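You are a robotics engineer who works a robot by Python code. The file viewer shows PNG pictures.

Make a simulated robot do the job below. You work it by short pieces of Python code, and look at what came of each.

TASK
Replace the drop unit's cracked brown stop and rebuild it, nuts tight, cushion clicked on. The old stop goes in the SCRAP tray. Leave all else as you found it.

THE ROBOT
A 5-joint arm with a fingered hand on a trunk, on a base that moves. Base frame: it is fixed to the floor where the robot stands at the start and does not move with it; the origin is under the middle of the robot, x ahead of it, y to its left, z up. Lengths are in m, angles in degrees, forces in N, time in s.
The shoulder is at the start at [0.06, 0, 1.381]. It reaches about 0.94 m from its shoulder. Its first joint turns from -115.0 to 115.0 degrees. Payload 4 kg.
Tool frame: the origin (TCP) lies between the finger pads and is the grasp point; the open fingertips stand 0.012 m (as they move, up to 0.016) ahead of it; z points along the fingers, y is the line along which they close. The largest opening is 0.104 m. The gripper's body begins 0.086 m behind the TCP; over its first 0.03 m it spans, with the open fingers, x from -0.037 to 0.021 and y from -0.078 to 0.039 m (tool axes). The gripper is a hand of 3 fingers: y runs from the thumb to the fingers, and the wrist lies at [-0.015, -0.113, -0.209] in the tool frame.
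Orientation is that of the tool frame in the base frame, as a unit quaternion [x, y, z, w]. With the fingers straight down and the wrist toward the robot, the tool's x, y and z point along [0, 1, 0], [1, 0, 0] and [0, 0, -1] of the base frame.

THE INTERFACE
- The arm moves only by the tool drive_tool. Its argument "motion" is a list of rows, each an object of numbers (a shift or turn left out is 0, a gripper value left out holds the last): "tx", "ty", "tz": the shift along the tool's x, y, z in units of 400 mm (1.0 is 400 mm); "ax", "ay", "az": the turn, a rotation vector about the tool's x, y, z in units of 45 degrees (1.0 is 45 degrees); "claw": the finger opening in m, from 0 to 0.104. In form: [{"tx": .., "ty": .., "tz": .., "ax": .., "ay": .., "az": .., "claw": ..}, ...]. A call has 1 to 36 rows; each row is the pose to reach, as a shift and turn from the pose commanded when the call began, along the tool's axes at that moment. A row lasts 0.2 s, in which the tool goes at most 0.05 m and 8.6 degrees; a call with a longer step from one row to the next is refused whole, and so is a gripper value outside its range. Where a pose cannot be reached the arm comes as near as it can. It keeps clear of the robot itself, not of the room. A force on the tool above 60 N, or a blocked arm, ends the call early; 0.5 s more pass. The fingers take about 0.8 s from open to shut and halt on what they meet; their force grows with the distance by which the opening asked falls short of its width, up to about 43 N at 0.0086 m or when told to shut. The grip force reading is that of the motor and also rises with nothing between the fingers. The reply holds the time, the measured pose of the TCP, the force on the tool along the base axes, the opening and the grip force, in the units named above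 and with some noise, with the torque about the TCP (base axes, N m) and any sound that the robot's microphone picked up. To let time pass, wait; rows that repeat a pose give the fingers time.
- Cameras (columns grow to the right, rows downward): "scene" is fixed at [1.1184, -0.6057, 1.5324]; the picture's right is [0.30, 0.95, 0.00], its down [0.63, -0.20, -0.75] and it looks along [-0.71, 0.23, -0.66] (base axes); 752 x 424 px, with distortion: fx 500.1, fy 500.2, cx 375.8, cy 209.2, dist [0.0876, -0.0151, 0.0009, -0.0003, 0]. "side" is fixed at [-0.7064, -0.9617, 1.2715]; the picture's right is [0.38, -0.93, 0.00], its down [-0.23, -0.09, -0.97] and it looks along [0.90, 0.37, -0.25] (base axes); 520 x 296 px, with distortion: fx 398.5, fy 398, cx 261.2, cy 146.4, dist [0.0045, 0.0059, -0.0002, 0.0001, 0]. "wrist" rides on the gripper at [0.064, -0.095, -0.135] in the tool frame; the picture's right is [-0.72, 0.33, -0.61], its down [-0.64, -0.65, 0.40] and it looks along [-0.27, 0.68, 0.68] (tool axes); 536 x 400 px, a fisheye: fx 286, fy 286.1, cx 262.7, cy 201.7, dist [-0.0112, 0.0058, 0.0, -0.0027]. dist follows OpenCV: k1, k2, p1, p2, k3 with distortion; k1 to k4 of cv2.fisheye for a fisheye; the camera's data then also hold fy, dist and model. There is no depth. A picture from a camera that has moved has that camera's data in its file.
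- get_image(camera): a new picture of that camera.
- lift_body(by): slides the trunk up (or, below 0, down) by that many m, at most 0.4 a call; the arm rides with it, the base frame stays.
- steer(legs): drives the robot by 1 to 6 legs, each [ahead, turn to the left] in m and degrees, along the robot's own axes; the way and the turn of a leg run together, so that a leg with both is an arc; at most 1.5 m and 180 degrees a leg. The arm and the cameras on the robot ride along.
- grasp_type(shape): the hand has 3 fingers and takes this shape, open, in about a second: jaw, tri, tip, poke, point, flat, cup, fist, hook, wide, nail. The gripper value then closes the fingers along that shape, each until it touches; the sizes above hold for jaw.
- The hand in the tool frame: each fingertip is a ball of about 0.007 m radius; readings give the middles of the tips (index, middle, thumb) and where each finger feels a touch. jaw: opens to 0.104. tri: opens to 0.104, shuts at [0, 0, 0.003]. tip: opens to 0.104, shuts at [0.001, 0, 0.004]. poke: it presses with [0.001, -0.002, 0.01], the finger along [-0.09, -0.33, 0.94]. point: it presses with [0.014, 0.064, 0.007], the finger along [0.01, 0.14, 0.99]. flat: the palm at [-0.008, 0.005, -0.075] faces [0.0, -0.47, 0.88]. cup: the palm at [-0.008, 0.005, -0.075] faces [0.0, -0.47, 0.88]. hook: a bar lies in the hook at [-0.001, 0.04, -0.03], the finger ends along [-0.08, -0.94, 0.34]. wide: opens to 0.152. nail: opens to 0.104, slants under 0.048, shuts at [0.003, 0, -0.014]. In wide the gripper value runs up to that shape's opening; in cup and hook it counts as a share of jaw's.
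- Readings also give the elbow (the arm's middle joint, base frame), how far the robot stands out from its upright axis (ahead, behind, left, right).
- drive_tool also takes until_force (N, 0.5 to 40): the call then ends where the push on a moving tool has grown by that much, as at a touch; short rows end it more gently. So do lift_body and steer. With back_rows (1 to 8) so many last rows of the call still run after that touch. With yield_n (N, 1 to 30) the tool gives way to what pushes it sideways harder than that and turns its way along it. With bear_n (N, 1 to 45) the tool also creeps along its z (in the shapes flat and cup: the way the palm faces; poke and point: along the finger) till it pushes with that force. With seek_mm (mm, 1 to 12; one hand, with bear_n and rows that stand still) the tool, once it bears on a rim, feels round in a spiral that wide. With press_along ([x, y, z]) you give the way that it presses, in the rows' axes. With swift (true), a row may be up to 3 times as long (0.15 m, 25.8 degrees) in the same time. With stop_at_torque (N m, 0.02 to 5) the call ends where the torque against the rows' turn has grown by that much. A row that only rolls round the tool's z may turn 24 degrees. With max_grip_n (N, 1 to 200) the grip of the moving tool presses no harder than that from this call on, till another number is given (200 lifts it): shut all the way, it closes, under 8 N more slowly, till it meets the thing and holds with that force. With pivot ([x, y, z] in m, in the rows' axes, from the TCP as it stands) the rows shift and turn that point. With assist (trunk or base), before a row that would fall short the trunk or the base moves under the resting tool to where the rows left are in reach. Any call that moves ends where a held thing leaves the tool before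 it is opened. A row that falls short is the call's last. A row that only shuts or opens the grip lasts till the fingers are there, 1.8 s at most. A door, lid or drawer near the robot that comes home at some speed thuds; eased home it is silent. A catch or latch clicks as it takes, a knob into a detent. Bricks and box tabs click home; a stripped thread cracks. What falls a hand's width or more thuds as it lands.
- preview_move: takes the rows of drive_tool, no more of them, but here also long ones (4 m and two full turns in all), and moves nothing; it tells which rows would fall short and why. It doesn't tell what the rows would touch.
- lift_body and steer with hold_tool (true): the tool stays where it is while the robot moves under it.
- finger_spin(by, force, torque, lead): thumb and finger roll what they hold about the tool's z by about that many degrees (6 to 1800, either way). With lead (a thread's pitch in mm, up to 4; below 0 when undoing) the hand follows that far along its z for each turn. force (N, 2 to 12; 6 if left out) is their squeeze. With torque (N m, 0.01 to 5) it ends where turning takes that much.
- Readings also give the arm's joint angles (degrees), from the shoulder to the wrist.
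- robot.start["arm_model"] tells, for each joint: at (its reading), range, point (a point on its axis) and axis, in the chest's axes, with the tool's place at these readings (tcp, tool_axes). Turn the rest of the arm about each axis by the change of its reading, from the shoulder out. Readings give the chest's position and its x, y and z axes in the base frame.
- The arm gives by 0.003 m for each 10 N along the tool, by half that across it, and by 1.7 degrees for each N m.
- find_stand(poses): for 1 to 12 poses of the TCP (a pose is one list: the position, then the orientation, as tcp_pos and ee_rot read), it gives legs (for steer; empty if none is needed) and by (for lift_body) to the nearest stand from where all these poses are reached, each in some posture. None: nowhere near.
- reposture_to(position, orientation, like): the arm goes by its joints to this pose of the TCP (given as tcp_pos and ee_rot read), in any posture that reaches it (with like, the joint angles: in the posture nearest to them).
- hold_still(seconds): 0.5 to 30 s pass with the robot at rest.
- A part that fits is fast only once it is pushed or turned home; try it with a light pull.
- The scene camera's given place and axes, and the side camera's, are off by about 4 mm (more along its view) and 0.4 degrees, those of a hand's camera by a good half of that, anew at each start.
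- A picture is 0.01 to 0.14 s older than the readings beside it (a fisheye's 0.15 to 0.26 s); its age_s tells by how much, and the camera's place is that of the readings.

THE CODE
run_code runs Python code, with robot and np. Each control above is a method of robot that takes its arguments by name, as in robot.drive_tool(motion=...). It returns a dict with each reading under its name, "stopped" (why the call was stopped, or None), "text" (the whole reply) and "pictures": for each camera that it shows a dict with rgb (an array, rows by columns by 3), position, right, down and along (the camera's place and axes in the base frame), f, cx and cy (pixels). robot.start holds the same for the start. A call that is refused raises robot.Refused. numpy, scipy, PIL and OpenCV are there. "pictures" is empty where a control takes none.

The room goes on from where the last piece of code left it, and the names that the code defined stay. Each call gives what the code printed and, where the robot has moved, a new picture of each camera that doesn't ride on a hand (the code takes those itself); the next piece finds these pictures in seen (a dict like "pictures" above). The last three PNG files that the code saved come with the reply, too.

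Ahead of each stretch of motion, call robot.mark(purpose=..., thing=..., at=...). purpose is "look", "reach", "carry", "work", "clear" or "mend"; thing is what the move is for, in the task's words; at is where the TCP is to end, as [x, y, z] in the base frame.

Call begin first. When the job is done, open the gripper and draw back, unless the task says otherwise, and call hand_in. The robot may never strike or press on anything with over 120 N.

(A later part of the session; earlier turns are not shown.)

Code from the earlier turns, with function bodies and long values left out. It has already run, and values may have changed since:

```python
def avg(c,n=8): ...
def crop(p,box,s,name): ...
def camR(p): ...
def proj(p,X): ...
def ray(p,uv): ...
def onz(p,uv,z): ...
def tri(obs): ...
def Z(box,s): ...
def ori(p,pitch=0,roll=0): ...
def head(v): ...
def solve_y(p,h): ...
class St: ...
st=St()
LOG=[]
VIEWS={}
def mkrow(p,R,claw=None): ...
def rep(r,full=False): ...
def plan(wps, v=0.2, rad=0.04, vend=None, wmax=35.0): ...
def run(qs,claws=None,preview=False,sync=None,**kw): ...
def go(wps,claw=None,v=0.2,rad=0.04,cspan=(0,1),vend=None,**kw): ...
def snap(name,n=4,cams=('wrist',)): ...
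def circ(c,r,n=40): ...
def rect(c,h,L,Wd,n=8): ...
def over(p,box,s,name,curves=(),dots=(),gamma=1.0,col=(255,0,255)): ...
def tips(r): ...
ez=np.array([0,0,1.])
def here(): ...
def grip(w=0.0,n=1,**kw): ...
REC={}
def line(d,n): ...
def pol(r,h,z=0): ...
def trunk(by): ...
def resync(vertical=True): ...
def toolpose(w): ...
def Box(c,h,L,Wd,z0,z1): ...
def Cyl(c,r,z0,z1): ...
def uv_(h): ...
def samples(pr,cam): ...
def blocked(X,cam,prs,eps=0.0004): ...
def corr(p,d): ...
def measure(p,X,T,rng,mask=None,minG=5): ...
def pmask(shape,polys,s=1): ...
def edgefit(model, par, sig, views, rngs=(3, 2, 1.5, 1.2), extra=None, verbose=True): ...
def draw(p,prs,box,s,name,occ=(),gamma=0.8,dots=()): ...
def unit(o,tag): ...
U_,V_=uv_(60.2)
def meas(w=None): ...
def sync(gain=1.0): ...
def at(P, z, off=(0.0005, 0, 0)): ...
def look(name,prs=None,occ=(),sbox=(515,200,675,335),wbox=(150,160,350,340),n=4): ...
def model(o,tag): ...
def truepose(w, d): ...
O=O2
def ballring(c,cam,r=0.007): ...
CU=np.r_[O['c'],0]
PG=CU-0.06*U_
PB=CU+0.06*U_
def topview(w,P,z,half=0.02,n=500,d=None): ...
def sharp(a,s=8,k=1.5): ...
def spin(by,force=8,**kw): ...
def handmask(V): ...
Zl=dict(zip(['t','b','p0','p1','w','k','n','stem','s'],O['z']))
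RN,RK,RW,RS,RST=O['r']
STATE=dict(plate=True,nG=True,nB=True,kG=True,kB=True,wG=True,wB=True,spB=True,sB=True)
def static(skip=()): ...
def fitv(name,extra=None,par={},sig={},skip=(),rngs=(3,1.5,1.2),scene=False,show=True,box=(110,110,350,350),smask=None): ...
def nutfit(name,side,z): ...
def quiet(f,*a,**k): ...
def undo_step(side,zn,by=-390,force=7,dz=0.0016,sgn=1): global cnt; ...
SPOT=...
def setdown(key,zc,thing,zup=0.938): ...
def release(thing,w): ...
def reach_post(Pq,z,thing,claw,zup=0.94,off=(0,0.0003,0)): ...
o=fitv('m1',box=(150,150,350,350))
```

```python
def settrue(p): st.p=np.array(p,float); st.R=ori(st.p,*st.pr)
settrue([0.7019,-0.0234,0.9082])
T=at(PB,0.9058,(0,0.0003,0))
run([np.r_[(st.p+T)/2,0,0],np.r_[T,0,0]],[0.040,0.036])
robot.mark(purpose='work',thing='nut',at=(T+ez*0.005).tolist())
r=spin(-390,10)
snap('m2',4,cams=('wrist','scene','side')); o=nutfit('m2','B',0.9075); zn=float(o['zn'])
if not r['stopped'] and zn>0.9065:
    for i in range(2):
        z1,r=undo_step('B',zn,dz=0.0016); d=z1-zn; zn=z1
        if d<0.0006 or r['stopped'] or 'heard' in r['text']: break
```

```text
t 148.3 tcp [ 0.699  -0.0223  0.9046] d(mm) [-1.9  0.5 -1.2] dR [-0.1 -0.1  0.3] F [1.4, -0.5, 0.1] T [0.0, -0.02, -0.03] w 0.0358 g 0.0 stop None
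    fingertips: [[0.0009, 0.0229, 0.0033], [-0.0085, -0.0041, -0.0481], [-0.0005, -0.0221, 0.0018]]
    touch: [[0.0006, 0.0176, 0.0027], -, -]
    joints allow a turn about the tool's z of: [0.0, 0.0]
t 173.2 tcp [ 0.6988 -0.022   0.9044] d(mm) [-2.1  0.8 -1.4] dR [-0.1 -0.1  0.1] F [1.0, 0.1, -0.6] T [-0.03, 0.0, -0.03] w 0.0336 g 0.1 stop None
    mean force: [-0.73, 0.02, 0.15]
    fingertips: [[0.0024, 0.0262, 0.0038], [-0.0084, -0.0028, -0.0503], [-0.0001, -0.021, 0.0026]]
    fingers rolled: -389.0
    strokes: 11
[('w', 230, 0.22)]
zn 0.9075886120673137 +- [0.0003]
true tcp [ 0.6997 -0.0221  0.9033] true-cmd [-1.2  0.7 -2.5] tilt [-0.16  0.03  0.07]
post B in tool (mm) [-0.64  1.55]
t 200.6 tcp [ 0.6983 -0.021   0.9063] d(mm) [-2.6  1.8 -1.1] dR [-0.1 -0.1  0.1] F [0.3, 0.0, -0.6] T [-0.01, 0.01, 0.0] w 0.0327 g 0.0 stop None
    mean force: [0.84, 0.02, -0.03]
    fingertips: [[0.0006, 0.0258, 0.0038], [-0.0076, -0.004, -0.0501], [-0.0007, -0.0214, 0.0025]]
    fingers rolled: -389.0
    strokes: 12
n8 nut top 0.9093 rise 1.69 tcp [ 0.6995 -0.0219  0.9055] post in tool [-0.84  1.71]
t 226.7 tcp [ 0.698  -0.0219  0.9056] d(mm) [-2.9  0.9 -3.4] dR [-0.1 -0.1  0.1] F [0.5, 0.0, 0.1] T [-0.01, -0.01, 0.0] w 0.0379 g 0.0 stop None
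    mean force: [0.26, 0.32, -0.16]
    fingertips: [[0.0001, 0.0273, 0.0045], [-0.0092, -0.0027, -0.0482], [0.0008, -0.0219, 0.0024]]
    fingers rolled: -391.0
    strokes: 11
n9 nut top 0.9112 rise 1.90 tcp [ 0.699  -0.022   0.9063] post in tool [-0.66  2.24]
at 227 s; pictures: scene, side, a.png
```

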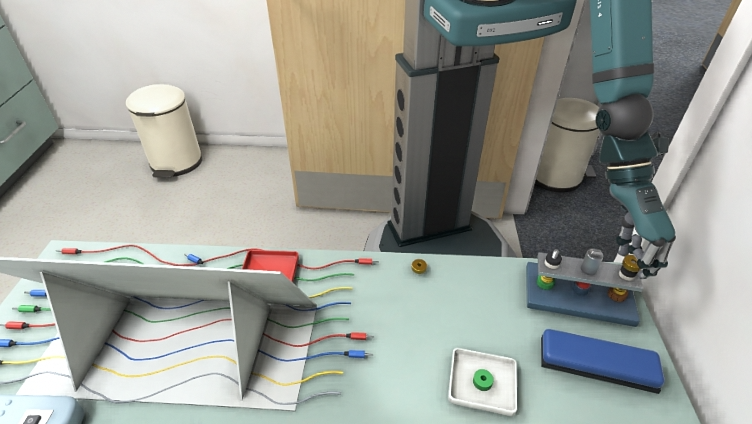

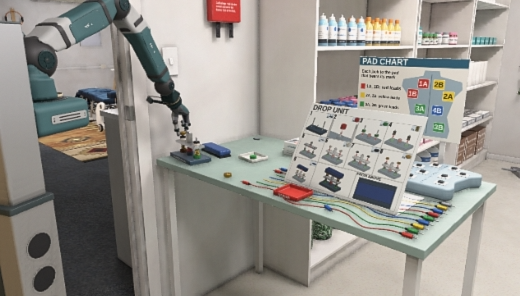

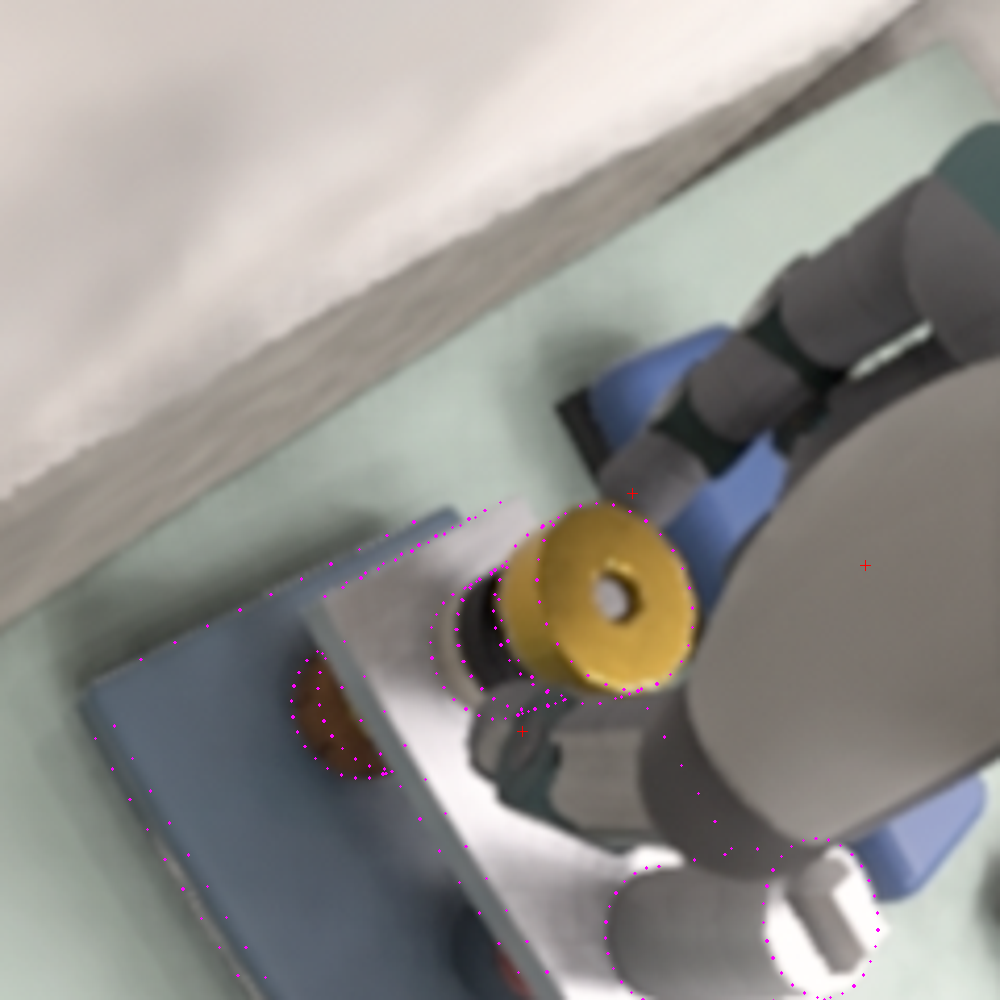

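```python
settrue([0.6993,-0.022,0.9064])
T=at(PB,0.9116,(0,0.0003,0))
run([np.r_[(st.p+T)/2,0,0],np.r_[T,0,0]],[0.037,0.037])
grip(0.0,max_grip_n=10)
snap('g3',4,cams=('wrist','scene','side')); o=nutfit('g3','B',0.911)
REC['nutB_on']=(here().copy(),VIEWS['g3']['true'],float(o['zn']))
r=run(line([0,0,0.014],5),until_force=4)
V=look('g4',n=4)
```

```text
t 227.6 tcp [ 0.7009 -0.0214  0.9122] d(mm) [0.  1.4 0.6] dR [-0.1 -0.1  0.1] F [0.7, -0.6, -0.1] T [-0.01, 0.0, 0.04] w 0.0391 g 0.0 stop None
    fingertips: [[-0.0004, 0.0258, 0.0039], [-0.0098, -0.0045, -0.0476], [0.0, -0.0259, 0.0022]]
    joints allow a turn about the tool's z of: [0.0, 0.0]
t 229.3 tcp [ 0.6996 -0.023   0.9131] d(mm) [-1.3 -0.2  1.5] dR [-0.2 -0.2  0.1] F [3.2, -0.3, 0.9] T [0.02, -0.02, 0.04] w 0.0266 g 10.0 stop None
    mean force: [1.31, -0.06, 0.23]
    fingertips: [[0.0009, 0.0193, 0.0044], [-0.0076, -0.004, -0.0549], [0.0013, -0.0177, 0.0019]]
    touch: [[0.0001, 0.0147, 0.0038], -, [0.0011, -0.0126, 0.0034]]
    joints allow a turn about the tool's z of: [0.0, 0.0]
[('w', 236, 0.28)]
zn 0.9111849372562368 +- [0.0005]
true tcp [ 0.7013 -0.0224  0.9126] true-cmd [0.4 0.4 1. ] tilt [-0.18 -0.06  0.06]
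post B in tool (mm) [-0.41 -0.07]
t 230.8 tcp [ 0.7018 -0.023   0.9214] d(mm) [ 0.9 -0.2 -4.2] dR [-0.1  0.1  0.1] F [-0.1, 0.4, -0.4] T [-0.03, 0.0, 0.04] w 0.0134 g 9.8 stop stopped in row 5: the held thing left the tool; the commanded pose is now the measured one
    fingertips: [[0.0018, 0.0045, 0.001], [-0.0081, -0.0024, -0.059], [0.001, -0.0074, 0.0002]]
    joints allow a turn about the tool's z of: [0.0, 0.0]
    stopped in row 5: the held thing left the tool; the commanded pose is now the measured one
cam-derived tcp [ 0.7011 -0.0222  0.9204]
at 231 s; pictures: scene, side, a.png, b.png
```

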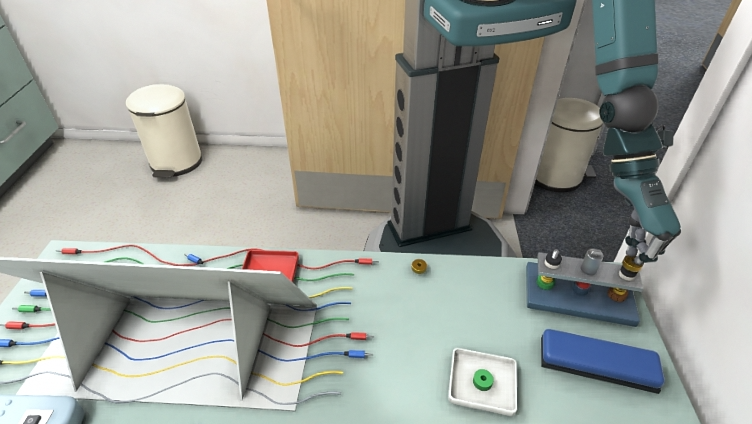

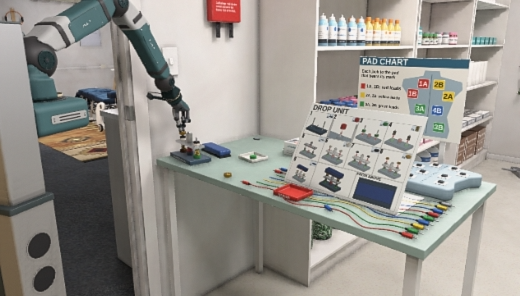

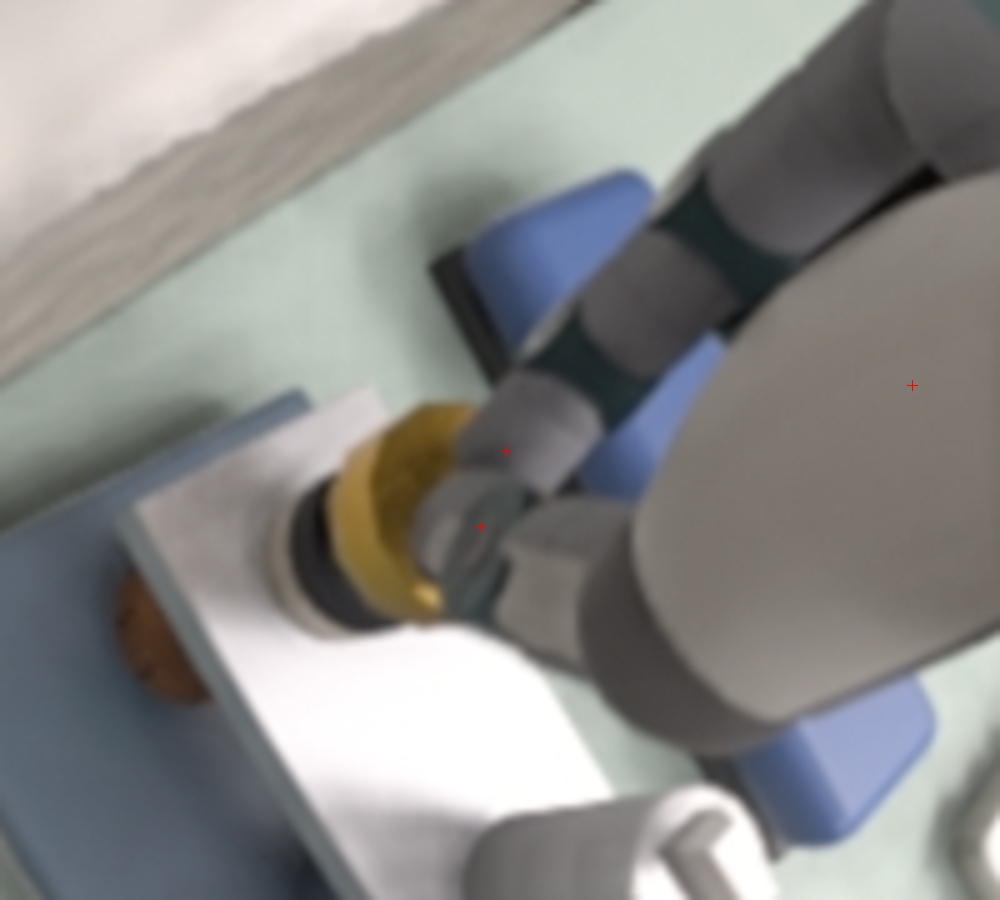

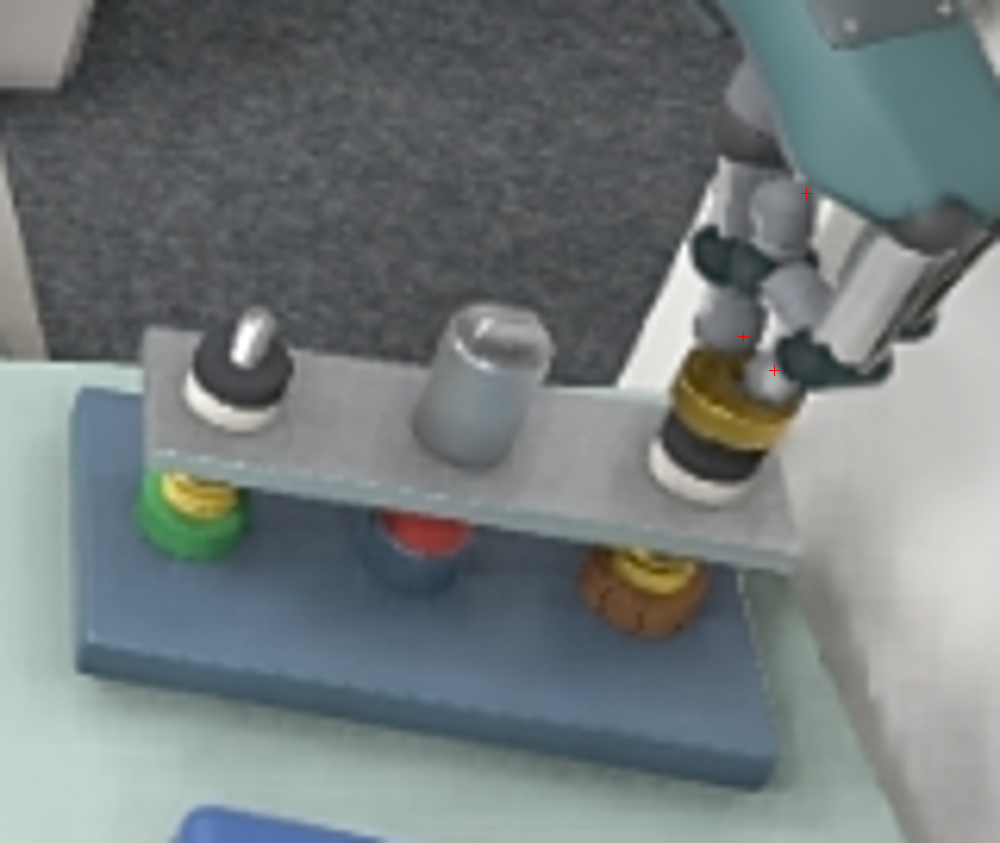

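```python
settrue([0.7014,-0.0226,0.9209])
robot.mark(purpose='mend',thing='nut',at=at(PB,0.909).tolist())
T=at(PB,0.9092,(0,0.0003,0)); q=here()
run([q+[0,0,0.0015,0,0],q+[0,0,0.002,0,0],q+[0,0,0.002,0,0],np.r_[T+ez*0.008,0,0],np.r_[T+ez*0.003,0,0],np.r_[T,0,0]],[0.012,0.028,0.040,0.040,0.040,0.040])
robot.mark(purpose='work',thing='nut',at=(T+ez*0.014).tolist())
r=spin(-220,7)
snap('m3',4,cams=('wrist','scene','side')); o=nutfit('m3','B',0.9112)
```

```text
t 234.0 tcp [ 0.7014 -0.024   0.9108] d(mm) [ 0.5 -1.2  1.6] dR [-0.1 -0.1  0.1] F [1.3, 0.5, -0.5] T [-0.01, 0.0, 0.04] w 0.0376 g 0.0 stop None
    fingertips: [[-0.0004, 0.0263, 0.0044], [-0.008, -0.0034, -0.0469], [0.0003, -0.0286, 0.0036]]
    joints allow a turn about the tool's z of: [0.0, 0.0]
t 250.8 tcp [ 0.7018 -0.024   0.9106] d(mm) [ 0.9 -1.2  1.4] dR [-0.1 -0.1  0.1] F [0.0, -0.7, -0.2] T [-0.01, 0.0, 0.01] w 0.0312 g 0.1 stop None
    mean force: [0.64, -0.07, 0.08]
    fingertips: [[0.0011, 0.0236, 0.0047], [-0.0077, -0.005, -0.0503], [-0.0005, -0.0244, 0.0034]]
    fingers rolled: -221.0
    strokes: 7
[('w', 238, 0.21)]
zn 0.9110420141888287 +- [0.0003]
true tcp [ 0.7019 -0.023   0.9106] true-cmd [ 1.  -0.2  1.4] tilt [-0.23  0.08  0.06]
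post B in tool (mm) [ 0.13 -0.7 ]
at 251 s; pictures: scene, side, a.png
```

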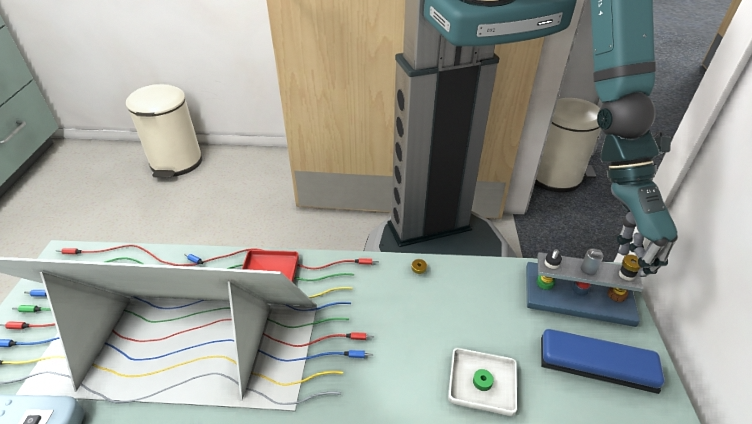

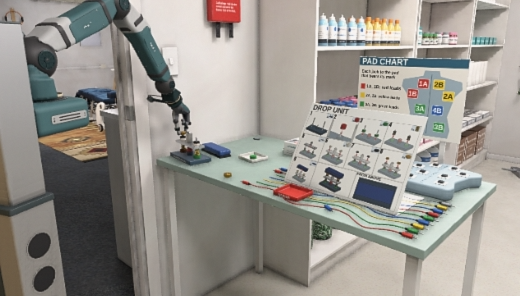

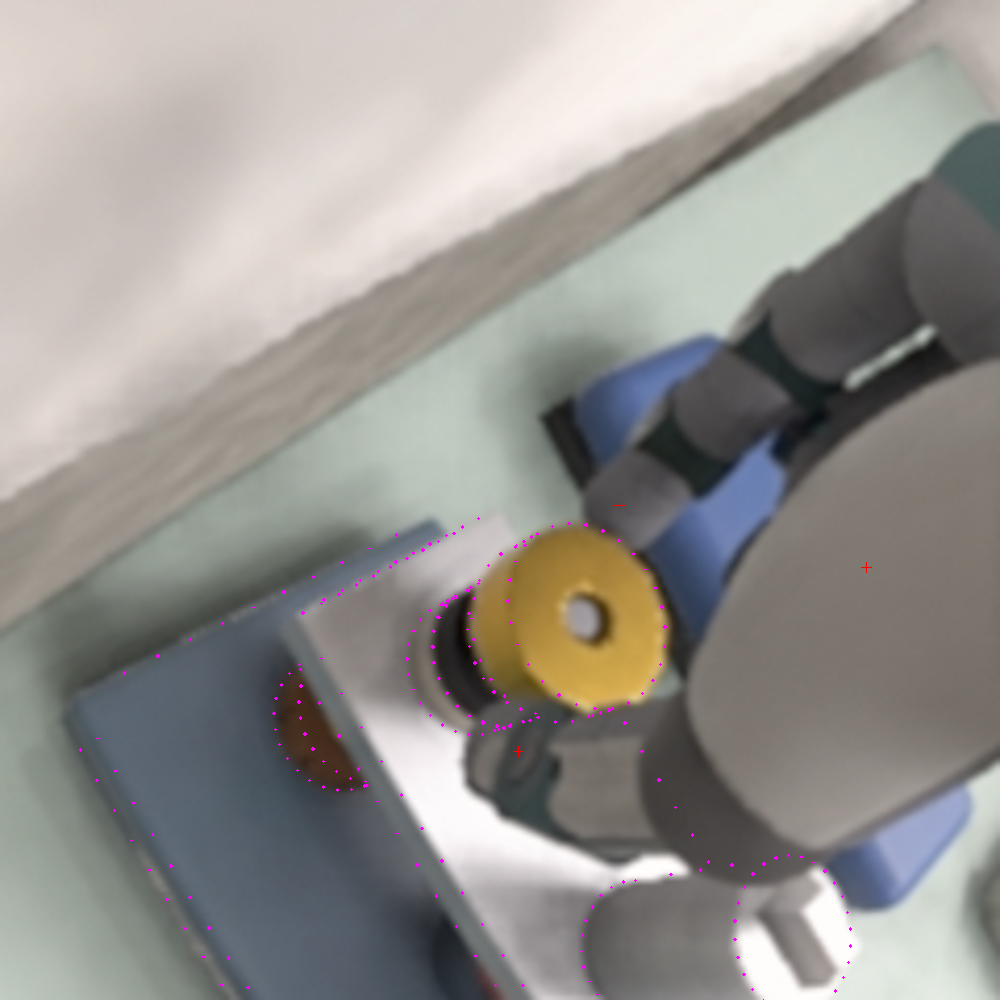

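```python
q=here(); run([q+[-0.0008,0,0,0,0]],[0.03]); grip(0.0,max_grip_n=10)
r=run(line([0,0,0.016],6),until_force=4)
V=look('g5',n=4)
```

```text
t 251.3 tcp [ 0.701  -0.0236  0.9106] d(mm) [ 0.9 -0.8  1.4] dR [-0.1 -0.1  0.1] F [-0.5, -0.7, -0.8] T [0.01, 0.01, -0.02] w 0.0325 g 0.0 stop None
    fingertips: [[0.0005, 0.0214, 0.0038], [-0.009, -0.0043, -0.0474], [-0.0002, -0.0226, 0.0034]]
    joints allow a turn about the tool's z of: [0.0, 0.0]
t 252.6 tcp [ 0.7012 -0.0236  0.9105] d(mm) [ 1.1 -0.8  1.3] dR [-0.1 -0.1  0.1] F [0.2, 0.3, 1.0] T [-0.02, 0.01, 0.0] w 0.0255 g 9.6 stop None
    mean force: [0.24, -0.01, 0.1]
    fingertips: [[0.001, 0.0204, 0.0039], [-0.0097, -0.0036, -0.0517], [0.0, -0.0183, 0.0033]]
    touch: [[0.001, 0.0154, 0.0046], -, [-0.0004, -0.0128, 0.0031]]
    joints allow a turn about the tool's z of: [0.0, 0.0]
t 254.3 tcp [ 0.7012 -0.0239  0.9262] d(mm) [ 1.1 -1.1  1. ] dR [-0.1 -0.1  0.1] F [1.0, 1.0, -0.7] T [0.0, -0.03, -0.02] w 0.0251 g 10.0 stop None
    fingertips: [[0.001, 0.0204, 0.0039], [-0.0085, -0.0029, -0.0595], [0.0, -0.0183, 0.0033]]
    touch: [[0.0003, 0.0149, 0.0048], -, [0.0008, -0.013, 0.0024]]
    joints allow a turn about the tool's z of: [0.0, 0.0]
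cam-derived tcp [ 0.7    -0.0227  0.9256]
at 254 s; pictures: scene, side, a.png, b.png
```

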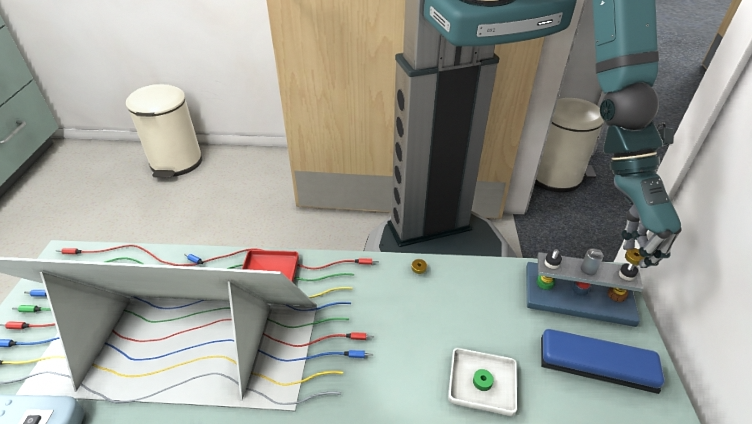

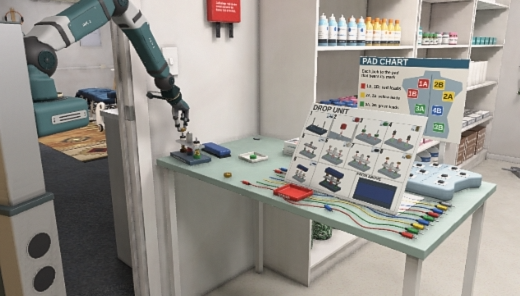

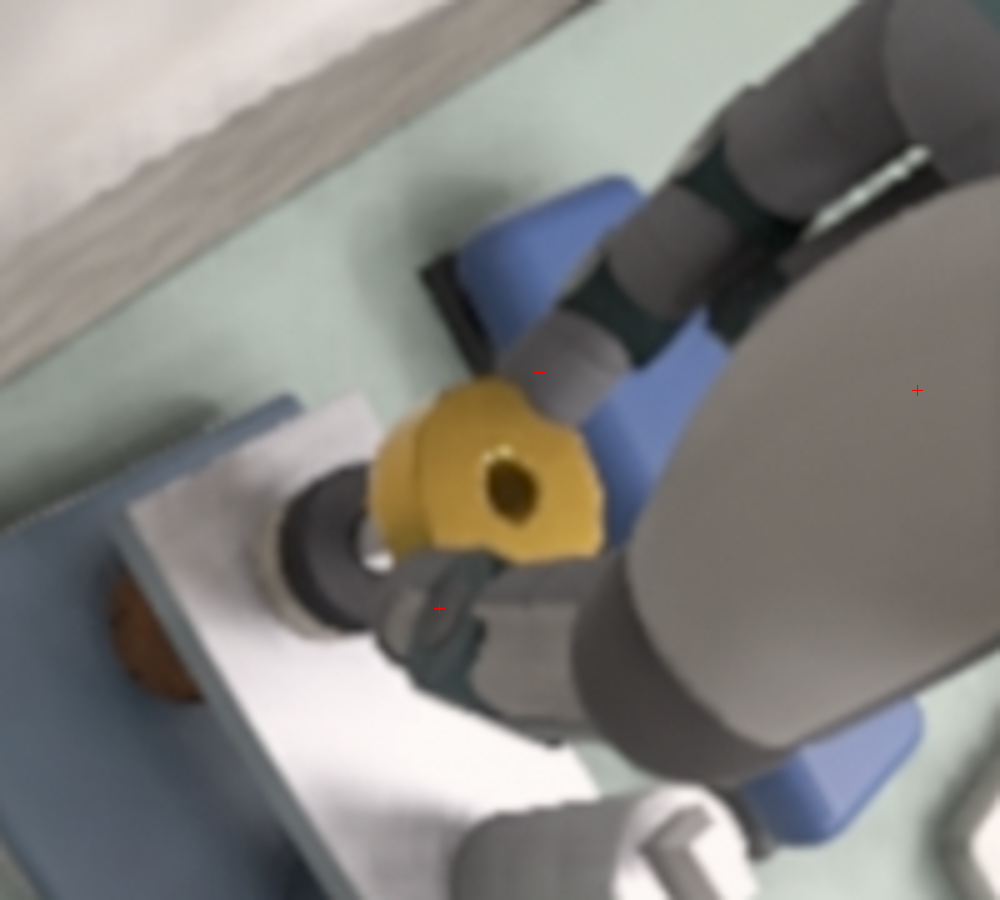

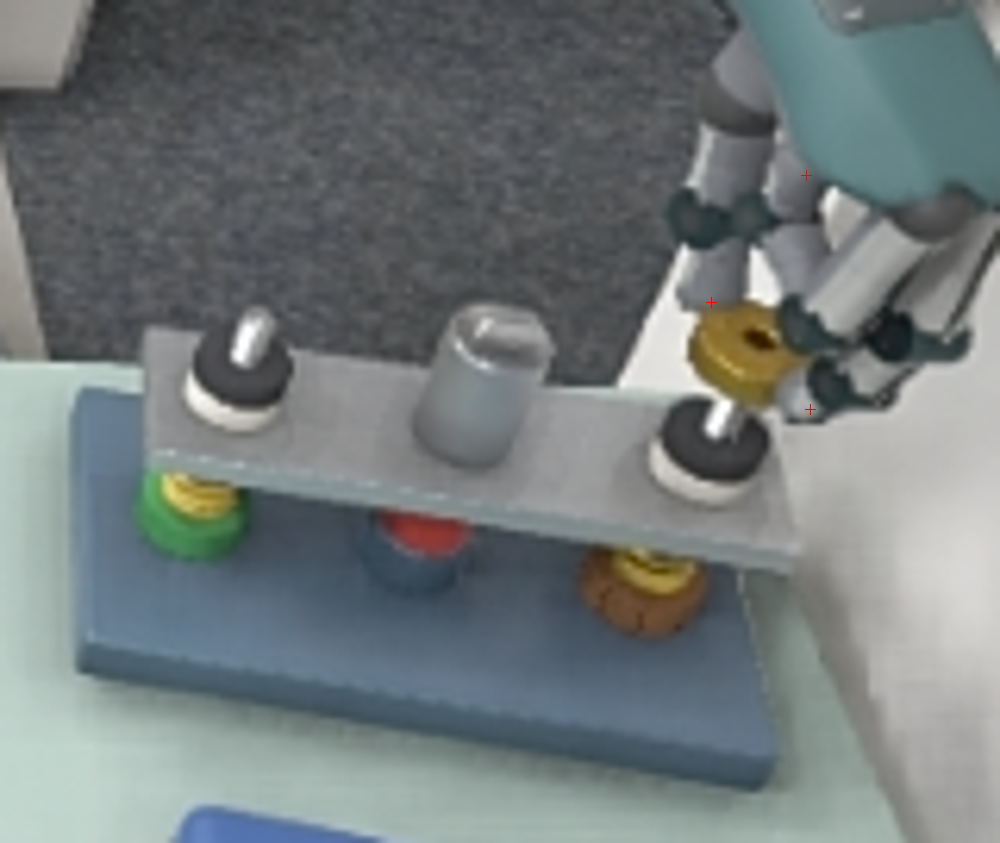

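```python
STATE['nB']=False
r=setdown('nB',0.8138,'nut',zup=0.946)
snap('p2',10,cams=('wrist','scene','side'))
def mod(o,tag):
    zp1,zw_,zk,zp=o['zz']; prs=[Box(CU,60.2,*O['plate'],Zl['p0'],zp1),Cyl(CU,RST,zp1,Zl['stem'])]
    for q in(PG,PB): prs+=[Cyl(q,o['rr'][0],zp1,zw_),Cyl(q,o['rr'][1],zw_,zk),Cyl(q,o['rr'][2],zk,zp)]
    return prs,[]
V=VIEWS['p2']
o=edgefit(mod,dict(zz=[0.8748,0.884,0.893,0.909],rr=[0.012,0.012,0.0037],camS=O['camS'],camD=O['camD']),dict(zz=[.0003,.002,.002,.002],rr=.001),[(V['scene'],['camS'],None,'s')],rngs=(1.5,1.2))
draw(corr(V['scene'],O['camS']),mod(o,0)[0],(530,238,650,300),10,'a.png'); draw(corr(V['side'],O['camD']),mod(o,0)[0],(165,120,215,165),20,'b.png')
over(V['wrist'],(0,0,536,400),2,'c.png')
```

```text
t 257.3 tcp [ 0.5529 -0.2836  0.8211] d(mm) [1.  0.4 1.3] dR [-0.1 -0.1 -0.1] F [0.1, -0.2, 0.0] T [-0.02, -0.02, 0.01] w 0.025 g 9.7 stop None
    fingertips: [[0.001, 0.0204, 0.0039], [-0.0085, -0.0029, -0.0595], [0.0, -0.0183, 0.0033]]
    touch: [[-0.0001, 0.0155, 0.0048], -, [0.0, -0.0113, 0.0029]]
    joints allow a turn about the tool's z of: [0.0, 0.0]
t 258.7 tcp [ 0.5539 -0.2841  0.8156] d(mm) [ 2.  -0.1  6.8] dR [-0.1 -0.1 -0.1] F [0.4, 1.3, 0.0] T [0.0, 0.0, 0.02] w 0.0254 g 9.7 stop stopped in row 5: the force on the tool changed by as much as was asked; the commanded pose now lies on the row's line, as far along as the tool got
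    fingertips: [[0.0007, 0.0191, 0.0046], [-0.0085, -0.0029, -0.0595], [0.0014, -0.0177, 0.0025]]
    touch: [[-0.0001, 0.0146, 0.0035], -, [0.0, -0.0125, 0.0029]]
    joints allow a turn about the tool's z of: [0.0, 0.0]
    stopped in row 5: the force on the tool changed by as much as was asked; the commanded pose now lies on the row's line, as far along as the tool got
[('s', 383, 0.21)]
zz [0.8748 0.8838 0.8924 0.9075] +- [0.0002 0.0003 0.0003 0.0004]
rr [0.0117 0.0123 0.0038] +- [0.0002 0.0002 0.0002]
at 259 s; pictures: scene, side, a.png, b.png, c.png
```

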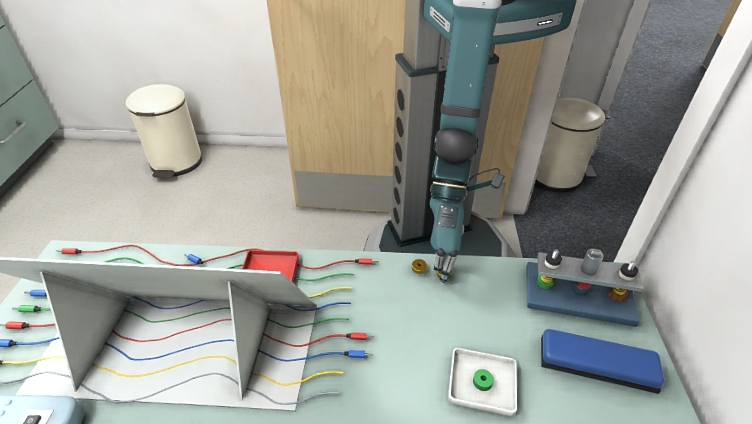

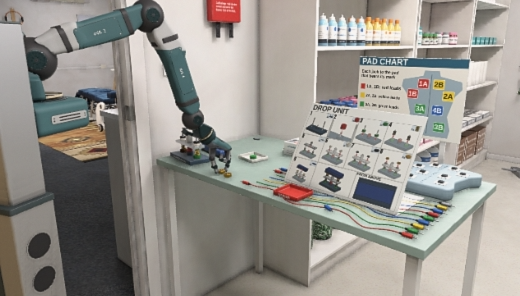

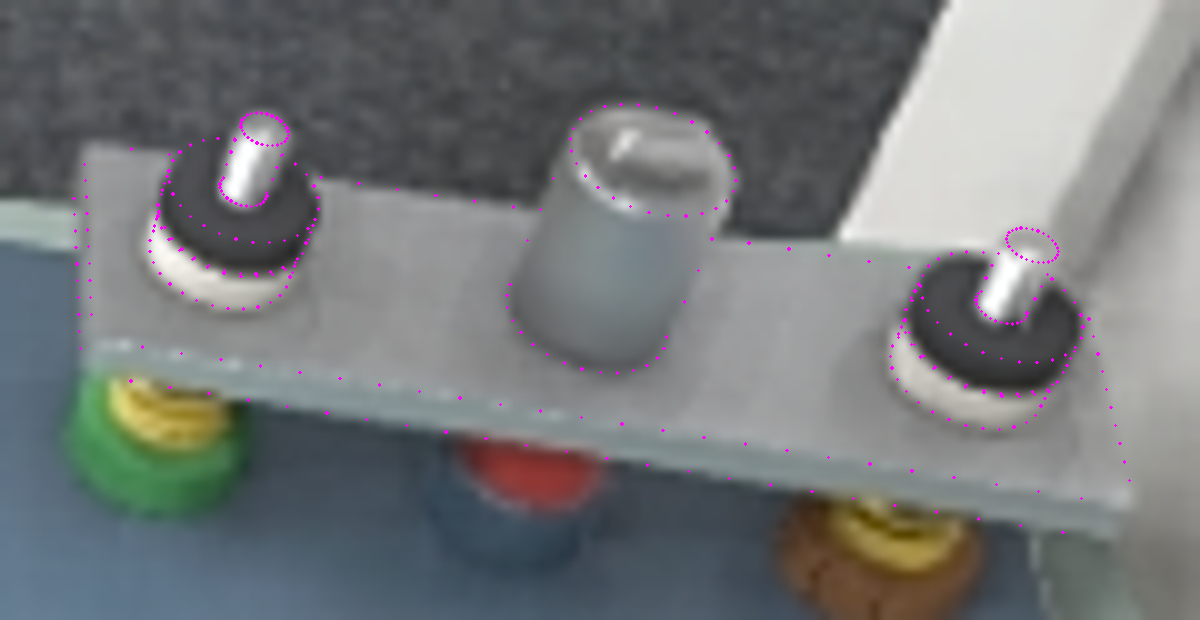

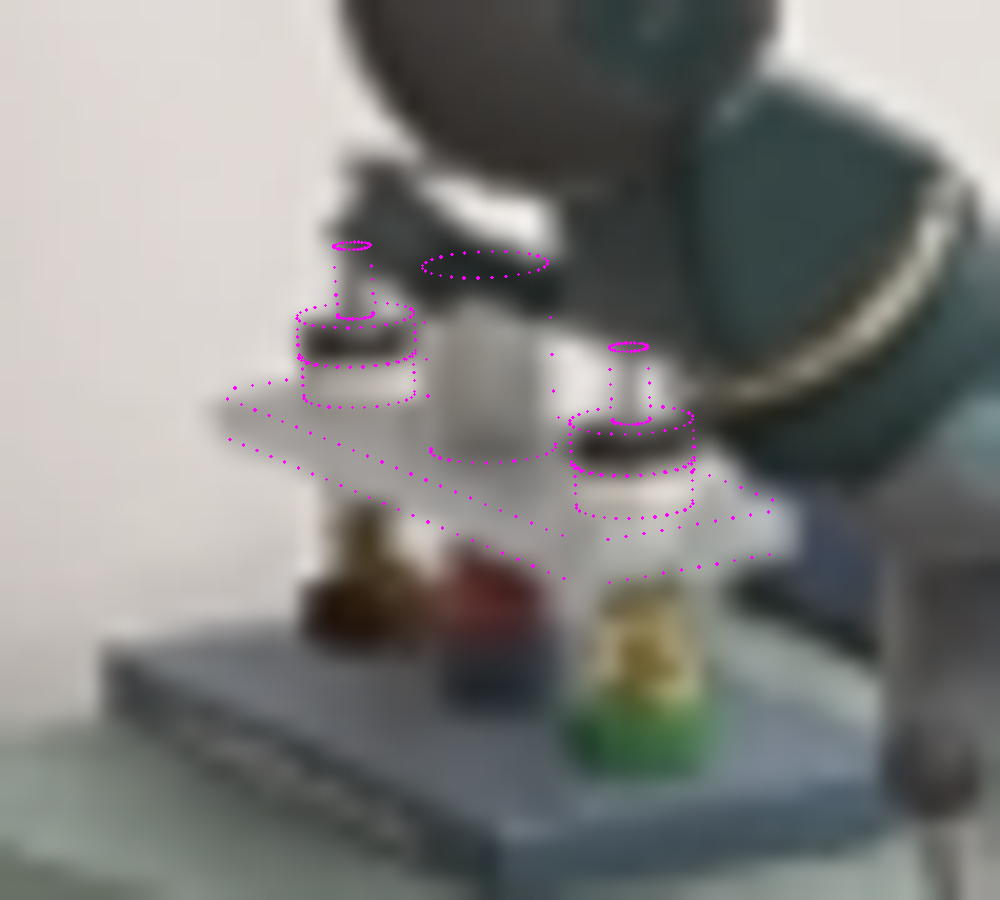

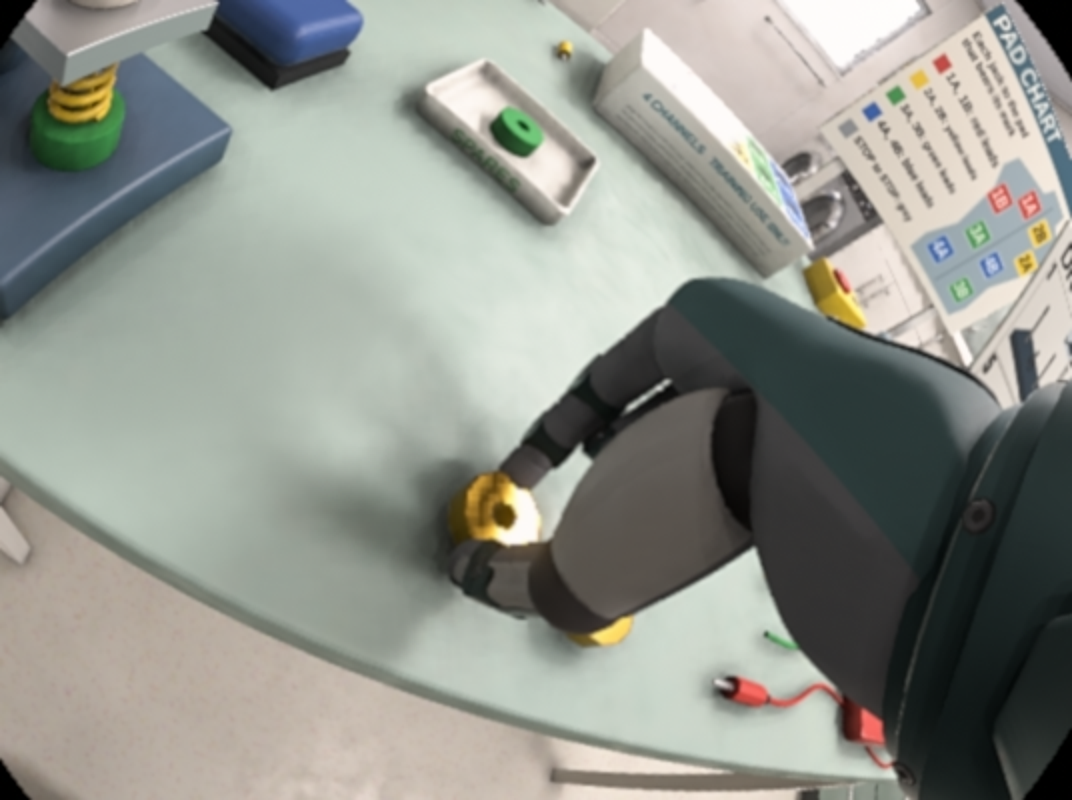

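```python
Zl['k']=0.8926; Zl['w']=0.8838; ZP=0.9082; RK=0.0121; RW=0.0118; RP=0.0038
def at(P,z,off=(0,0.0003,0),pr=(0,0)):
    p=np.r_[P[:2],z]; d=ori(p,*pr).apply(off); return p-np.r_[d[:2],0]
PR=np.array([-2.,0.])
def reach_post(Pq,z,thing,claw,zup=0.945,off=(0,0.0003,0.0035),pr=PR):
    T=at(Pq,z,off,pr); robot.mark(purpose='reach',thing=thing,at=T.tolist())
    p=st.p.copy(); a=np.r_[p[:2],zup]; b=np.r_[T[:2],zup]; ua=(a-CU)@U_; ub=(b-CU)@U_
    f=np.clip((-0.105-ua)/(ub-ua),0.15,0.9)
    return go([(np.r_[p[:2],p[2]+0.05],st.pr),(a+(b-a)*f,pr),(b,pr),(T,pr)],rad=[0.03,0.04,0.016],v=0.18,claw=claw,cspan=(0.2,0.6))
def settle(s=0.5): r=robot.hold_still(seconds=s); rep(r); return r
settrue([st.p[0],st.p[1],0.8152])
release('nut',0.042)
reach_post(PG,0.8872,'rings',0.038)
settle()
V=look('r1'); o=fitv('r1',box=(130,130,350,350))
```

```text
t 259.9 tcp [ 0.5529 -0.2859  0.8146] d(mm) [ 1.  -1.9 -0.6] dR [-0.1 -0.2 -0.2] F [-0.5, -0.7, -1.0] T [-0.02, -0.03, 0.04] w 0.0429 g 0.2 stop None
    mean force: [-0.01, -0.06, 0.28]
    fingertips: [[-0.0002, 0.0284, 0.0042], [-0.0095, -0.0042, -0.049], [-0.0002, -0.0286, 0.0032]]
    joints allow a turn about the tool's z of: [0.0, 0.0]
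t 262.4 tcp [ 0.6412 -0.1274  0.8864] d(mm) [ 0.1 -0.6 -0.8] dR [-0.1  0.1  0.2] F [0.0, -0.9, -0.5] T [-0.04, 0.01, -0.01] w 0.0386 g 0.0 stop None
    fingertips: [[-0.0001, 0.0262, 0.0038], [-0.0089, -0.003, -0.0479], [-0.0004, -0.0268, 0.0033]]
    joints allow a turn about the tool's z of: [0.0, 0.0]
t 262.9 tcp [ 0.6413 -0.1273  0.8868] d(mm) [ 0.2 -0.5 -0.4] dR [-0.1  0.1  0.1] F [0.8, -0.2, -0.2] T [-0.02, -0.03, -0.03] w 0.0386 g 0.1 stop None
    mean force: [-0.02, -0.14, -0.3]
    fingertips: [[-0.0001, 0.0262, 0.0038], [-0.0089, -0.003, -0.0479], [-0.0004, -0.0268, 0.0033]]
cam-derived tcp [ 0.6426 -0.1285  0.8876]
[('w', 304, 0.28)]
true tcp [ 0.6424 -0.1271  0.8867] true-cmd [ 1.2 -0.2 -0.5] tilt [-0.17 -0.02  0.11]
post G in tool (mm) [-0.05 -0.84]
at 263 s; pictures: scene, side, b.png, a.png
```

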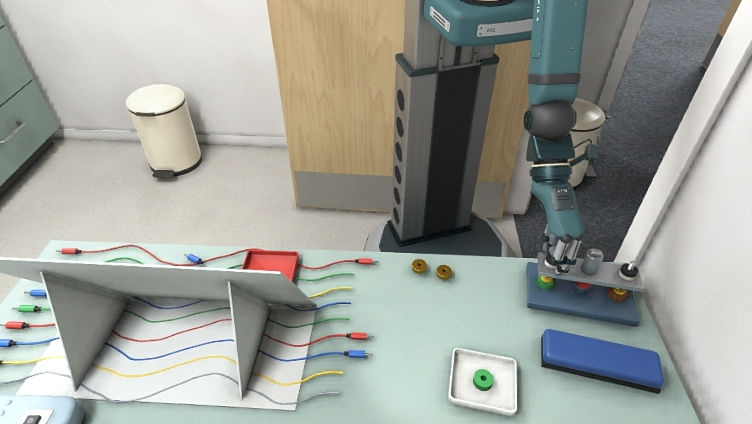

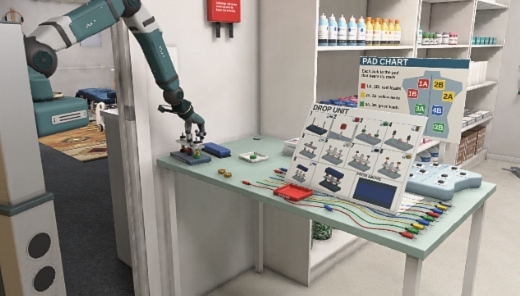

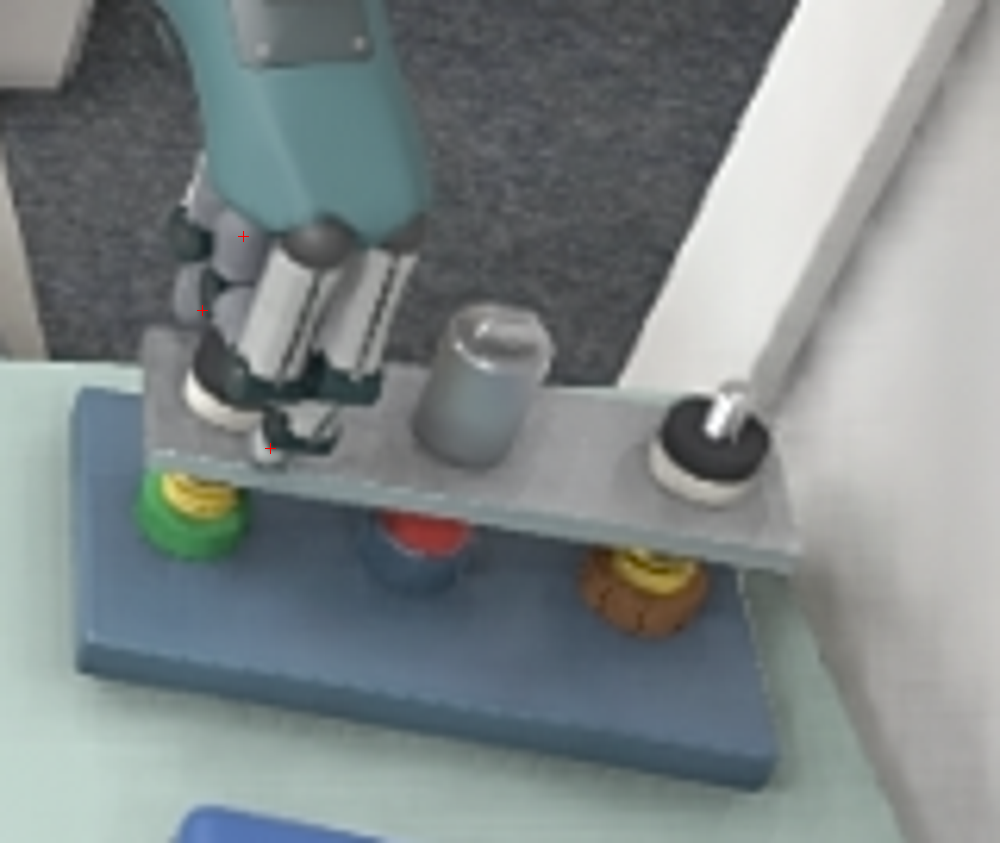

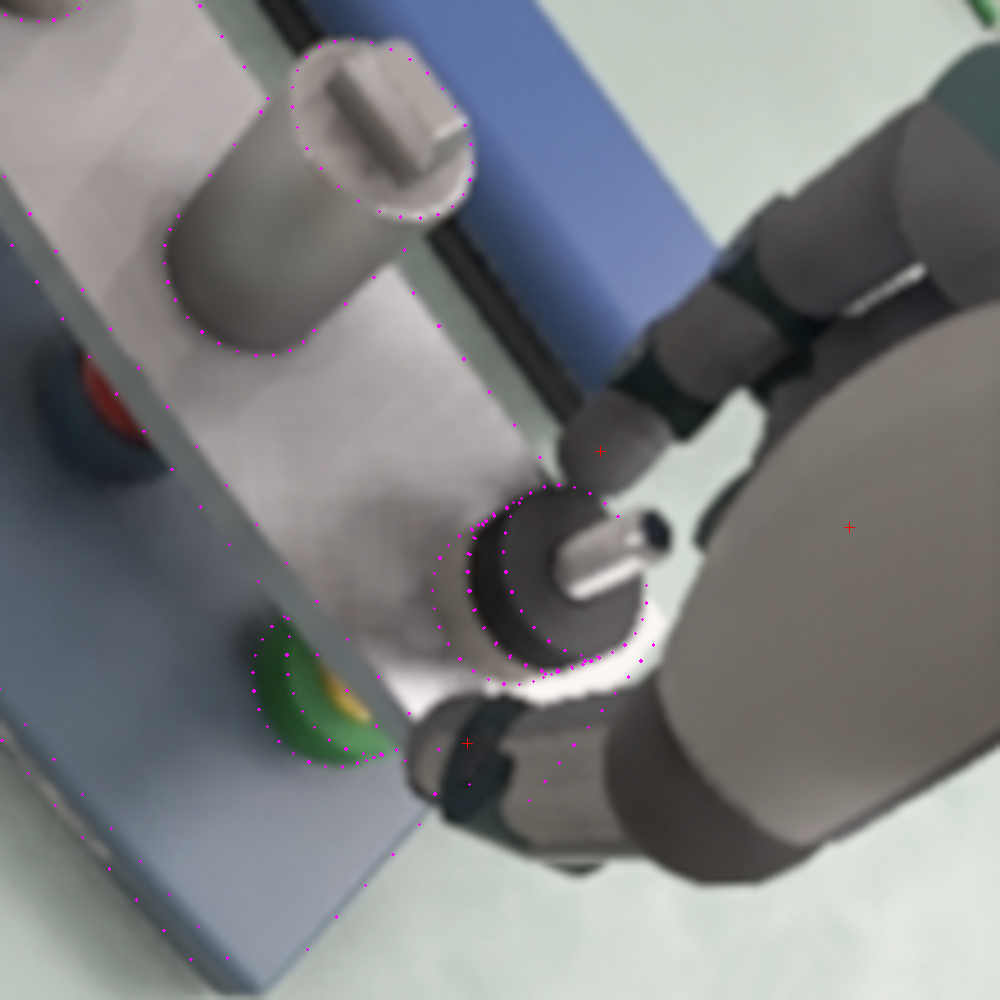

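```python
def shift(tx,ty,dz=0):
    d=st.R.apply([tx,ty,0]); return here()+np.r_[d[:2],dz,0,0]
run([shift(0,-0.0011,-0.0003)],[0.031]); grip(0.0,max_grip_n=7)
robot.mark(purpose='carry',thing='rings',at=np.r_[SPOT['kG'][:2],0.815].tolist())
r=run(line([0,0,0.012],4),until_force=4)
V=look('r2',n=6,sbox=(520,210,620,300),wbox=(190,200,310,320)); over(V['side'],(165,115,215,165),18,'c.png')
```

```text
t 263.5 tcp [ 0.6409 -0.1266  0.8862] d(mm) [ 0.9 -0.  -0.7] dR [-0.1  0.1  0.2] F [-0.2, -0.4, -0.5] T [-0.02, 0.0, -0.02] w 0.0343 g 5.9 stop None
    fingertips: [[0.0002, 0.0222, 0.0033], [-0.0089, -0.003, -0.0479], [0.0, -0.0225, 0.0017]]
    joints allow a turn about the tool's z of: [0.0, 0.0]
t 265.0 tcp [ 0.6414 -0.1268  0.8865] d(mm) [ 1.4 -0.2 -0.4] dR [-0.1  0.1  0.1] F [2.9, -0.7, 0.8] T [0.01, 0.0, -0.03] w 0.0127 g 7.2 stop None
    mean force: [0.91, -0.3, 0.67]
    fingertips: [[0.001, 0.0169, 0.0044], [-0.0096, -0.0024, -0.0527], [0.0005, -0.0161, 0.0034]]
    touch: [[0.0001, 0.0123, 0.0049], -, [0.0013, -0.012, 0.0039]]
    joints allow a turn about the tool's z of: [0.0, 0.0]
t 266.1 tcp [ 0.6408 -0.1281  0.8964] d(mm) [ 0.8 -1.5 -2.5] dR [-0.1  0.1  0.1] F [3.1, -1.2, -2.0] T [0.0, -0.05, -0.02] w 0.0122 g 7.4 stop None
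    fingertips: [[-0.0001, 0.0157, 0.0049], [-0.0083, -0.0019, -0.0588], [0.0005, -0.0161, 0.0034]]
    touch: [[-0.0006, 0.0123, 0.005], -, [-0.0006, -0.0109, 0.0031]]
    joints allow a turn about the tool's z of: [0.0, 0.0]
cam-derived tcp [ 0.6417 -0.1281  0.8973]
at 266 s; pictures: scene, side, a.png, b.png, c.png
```

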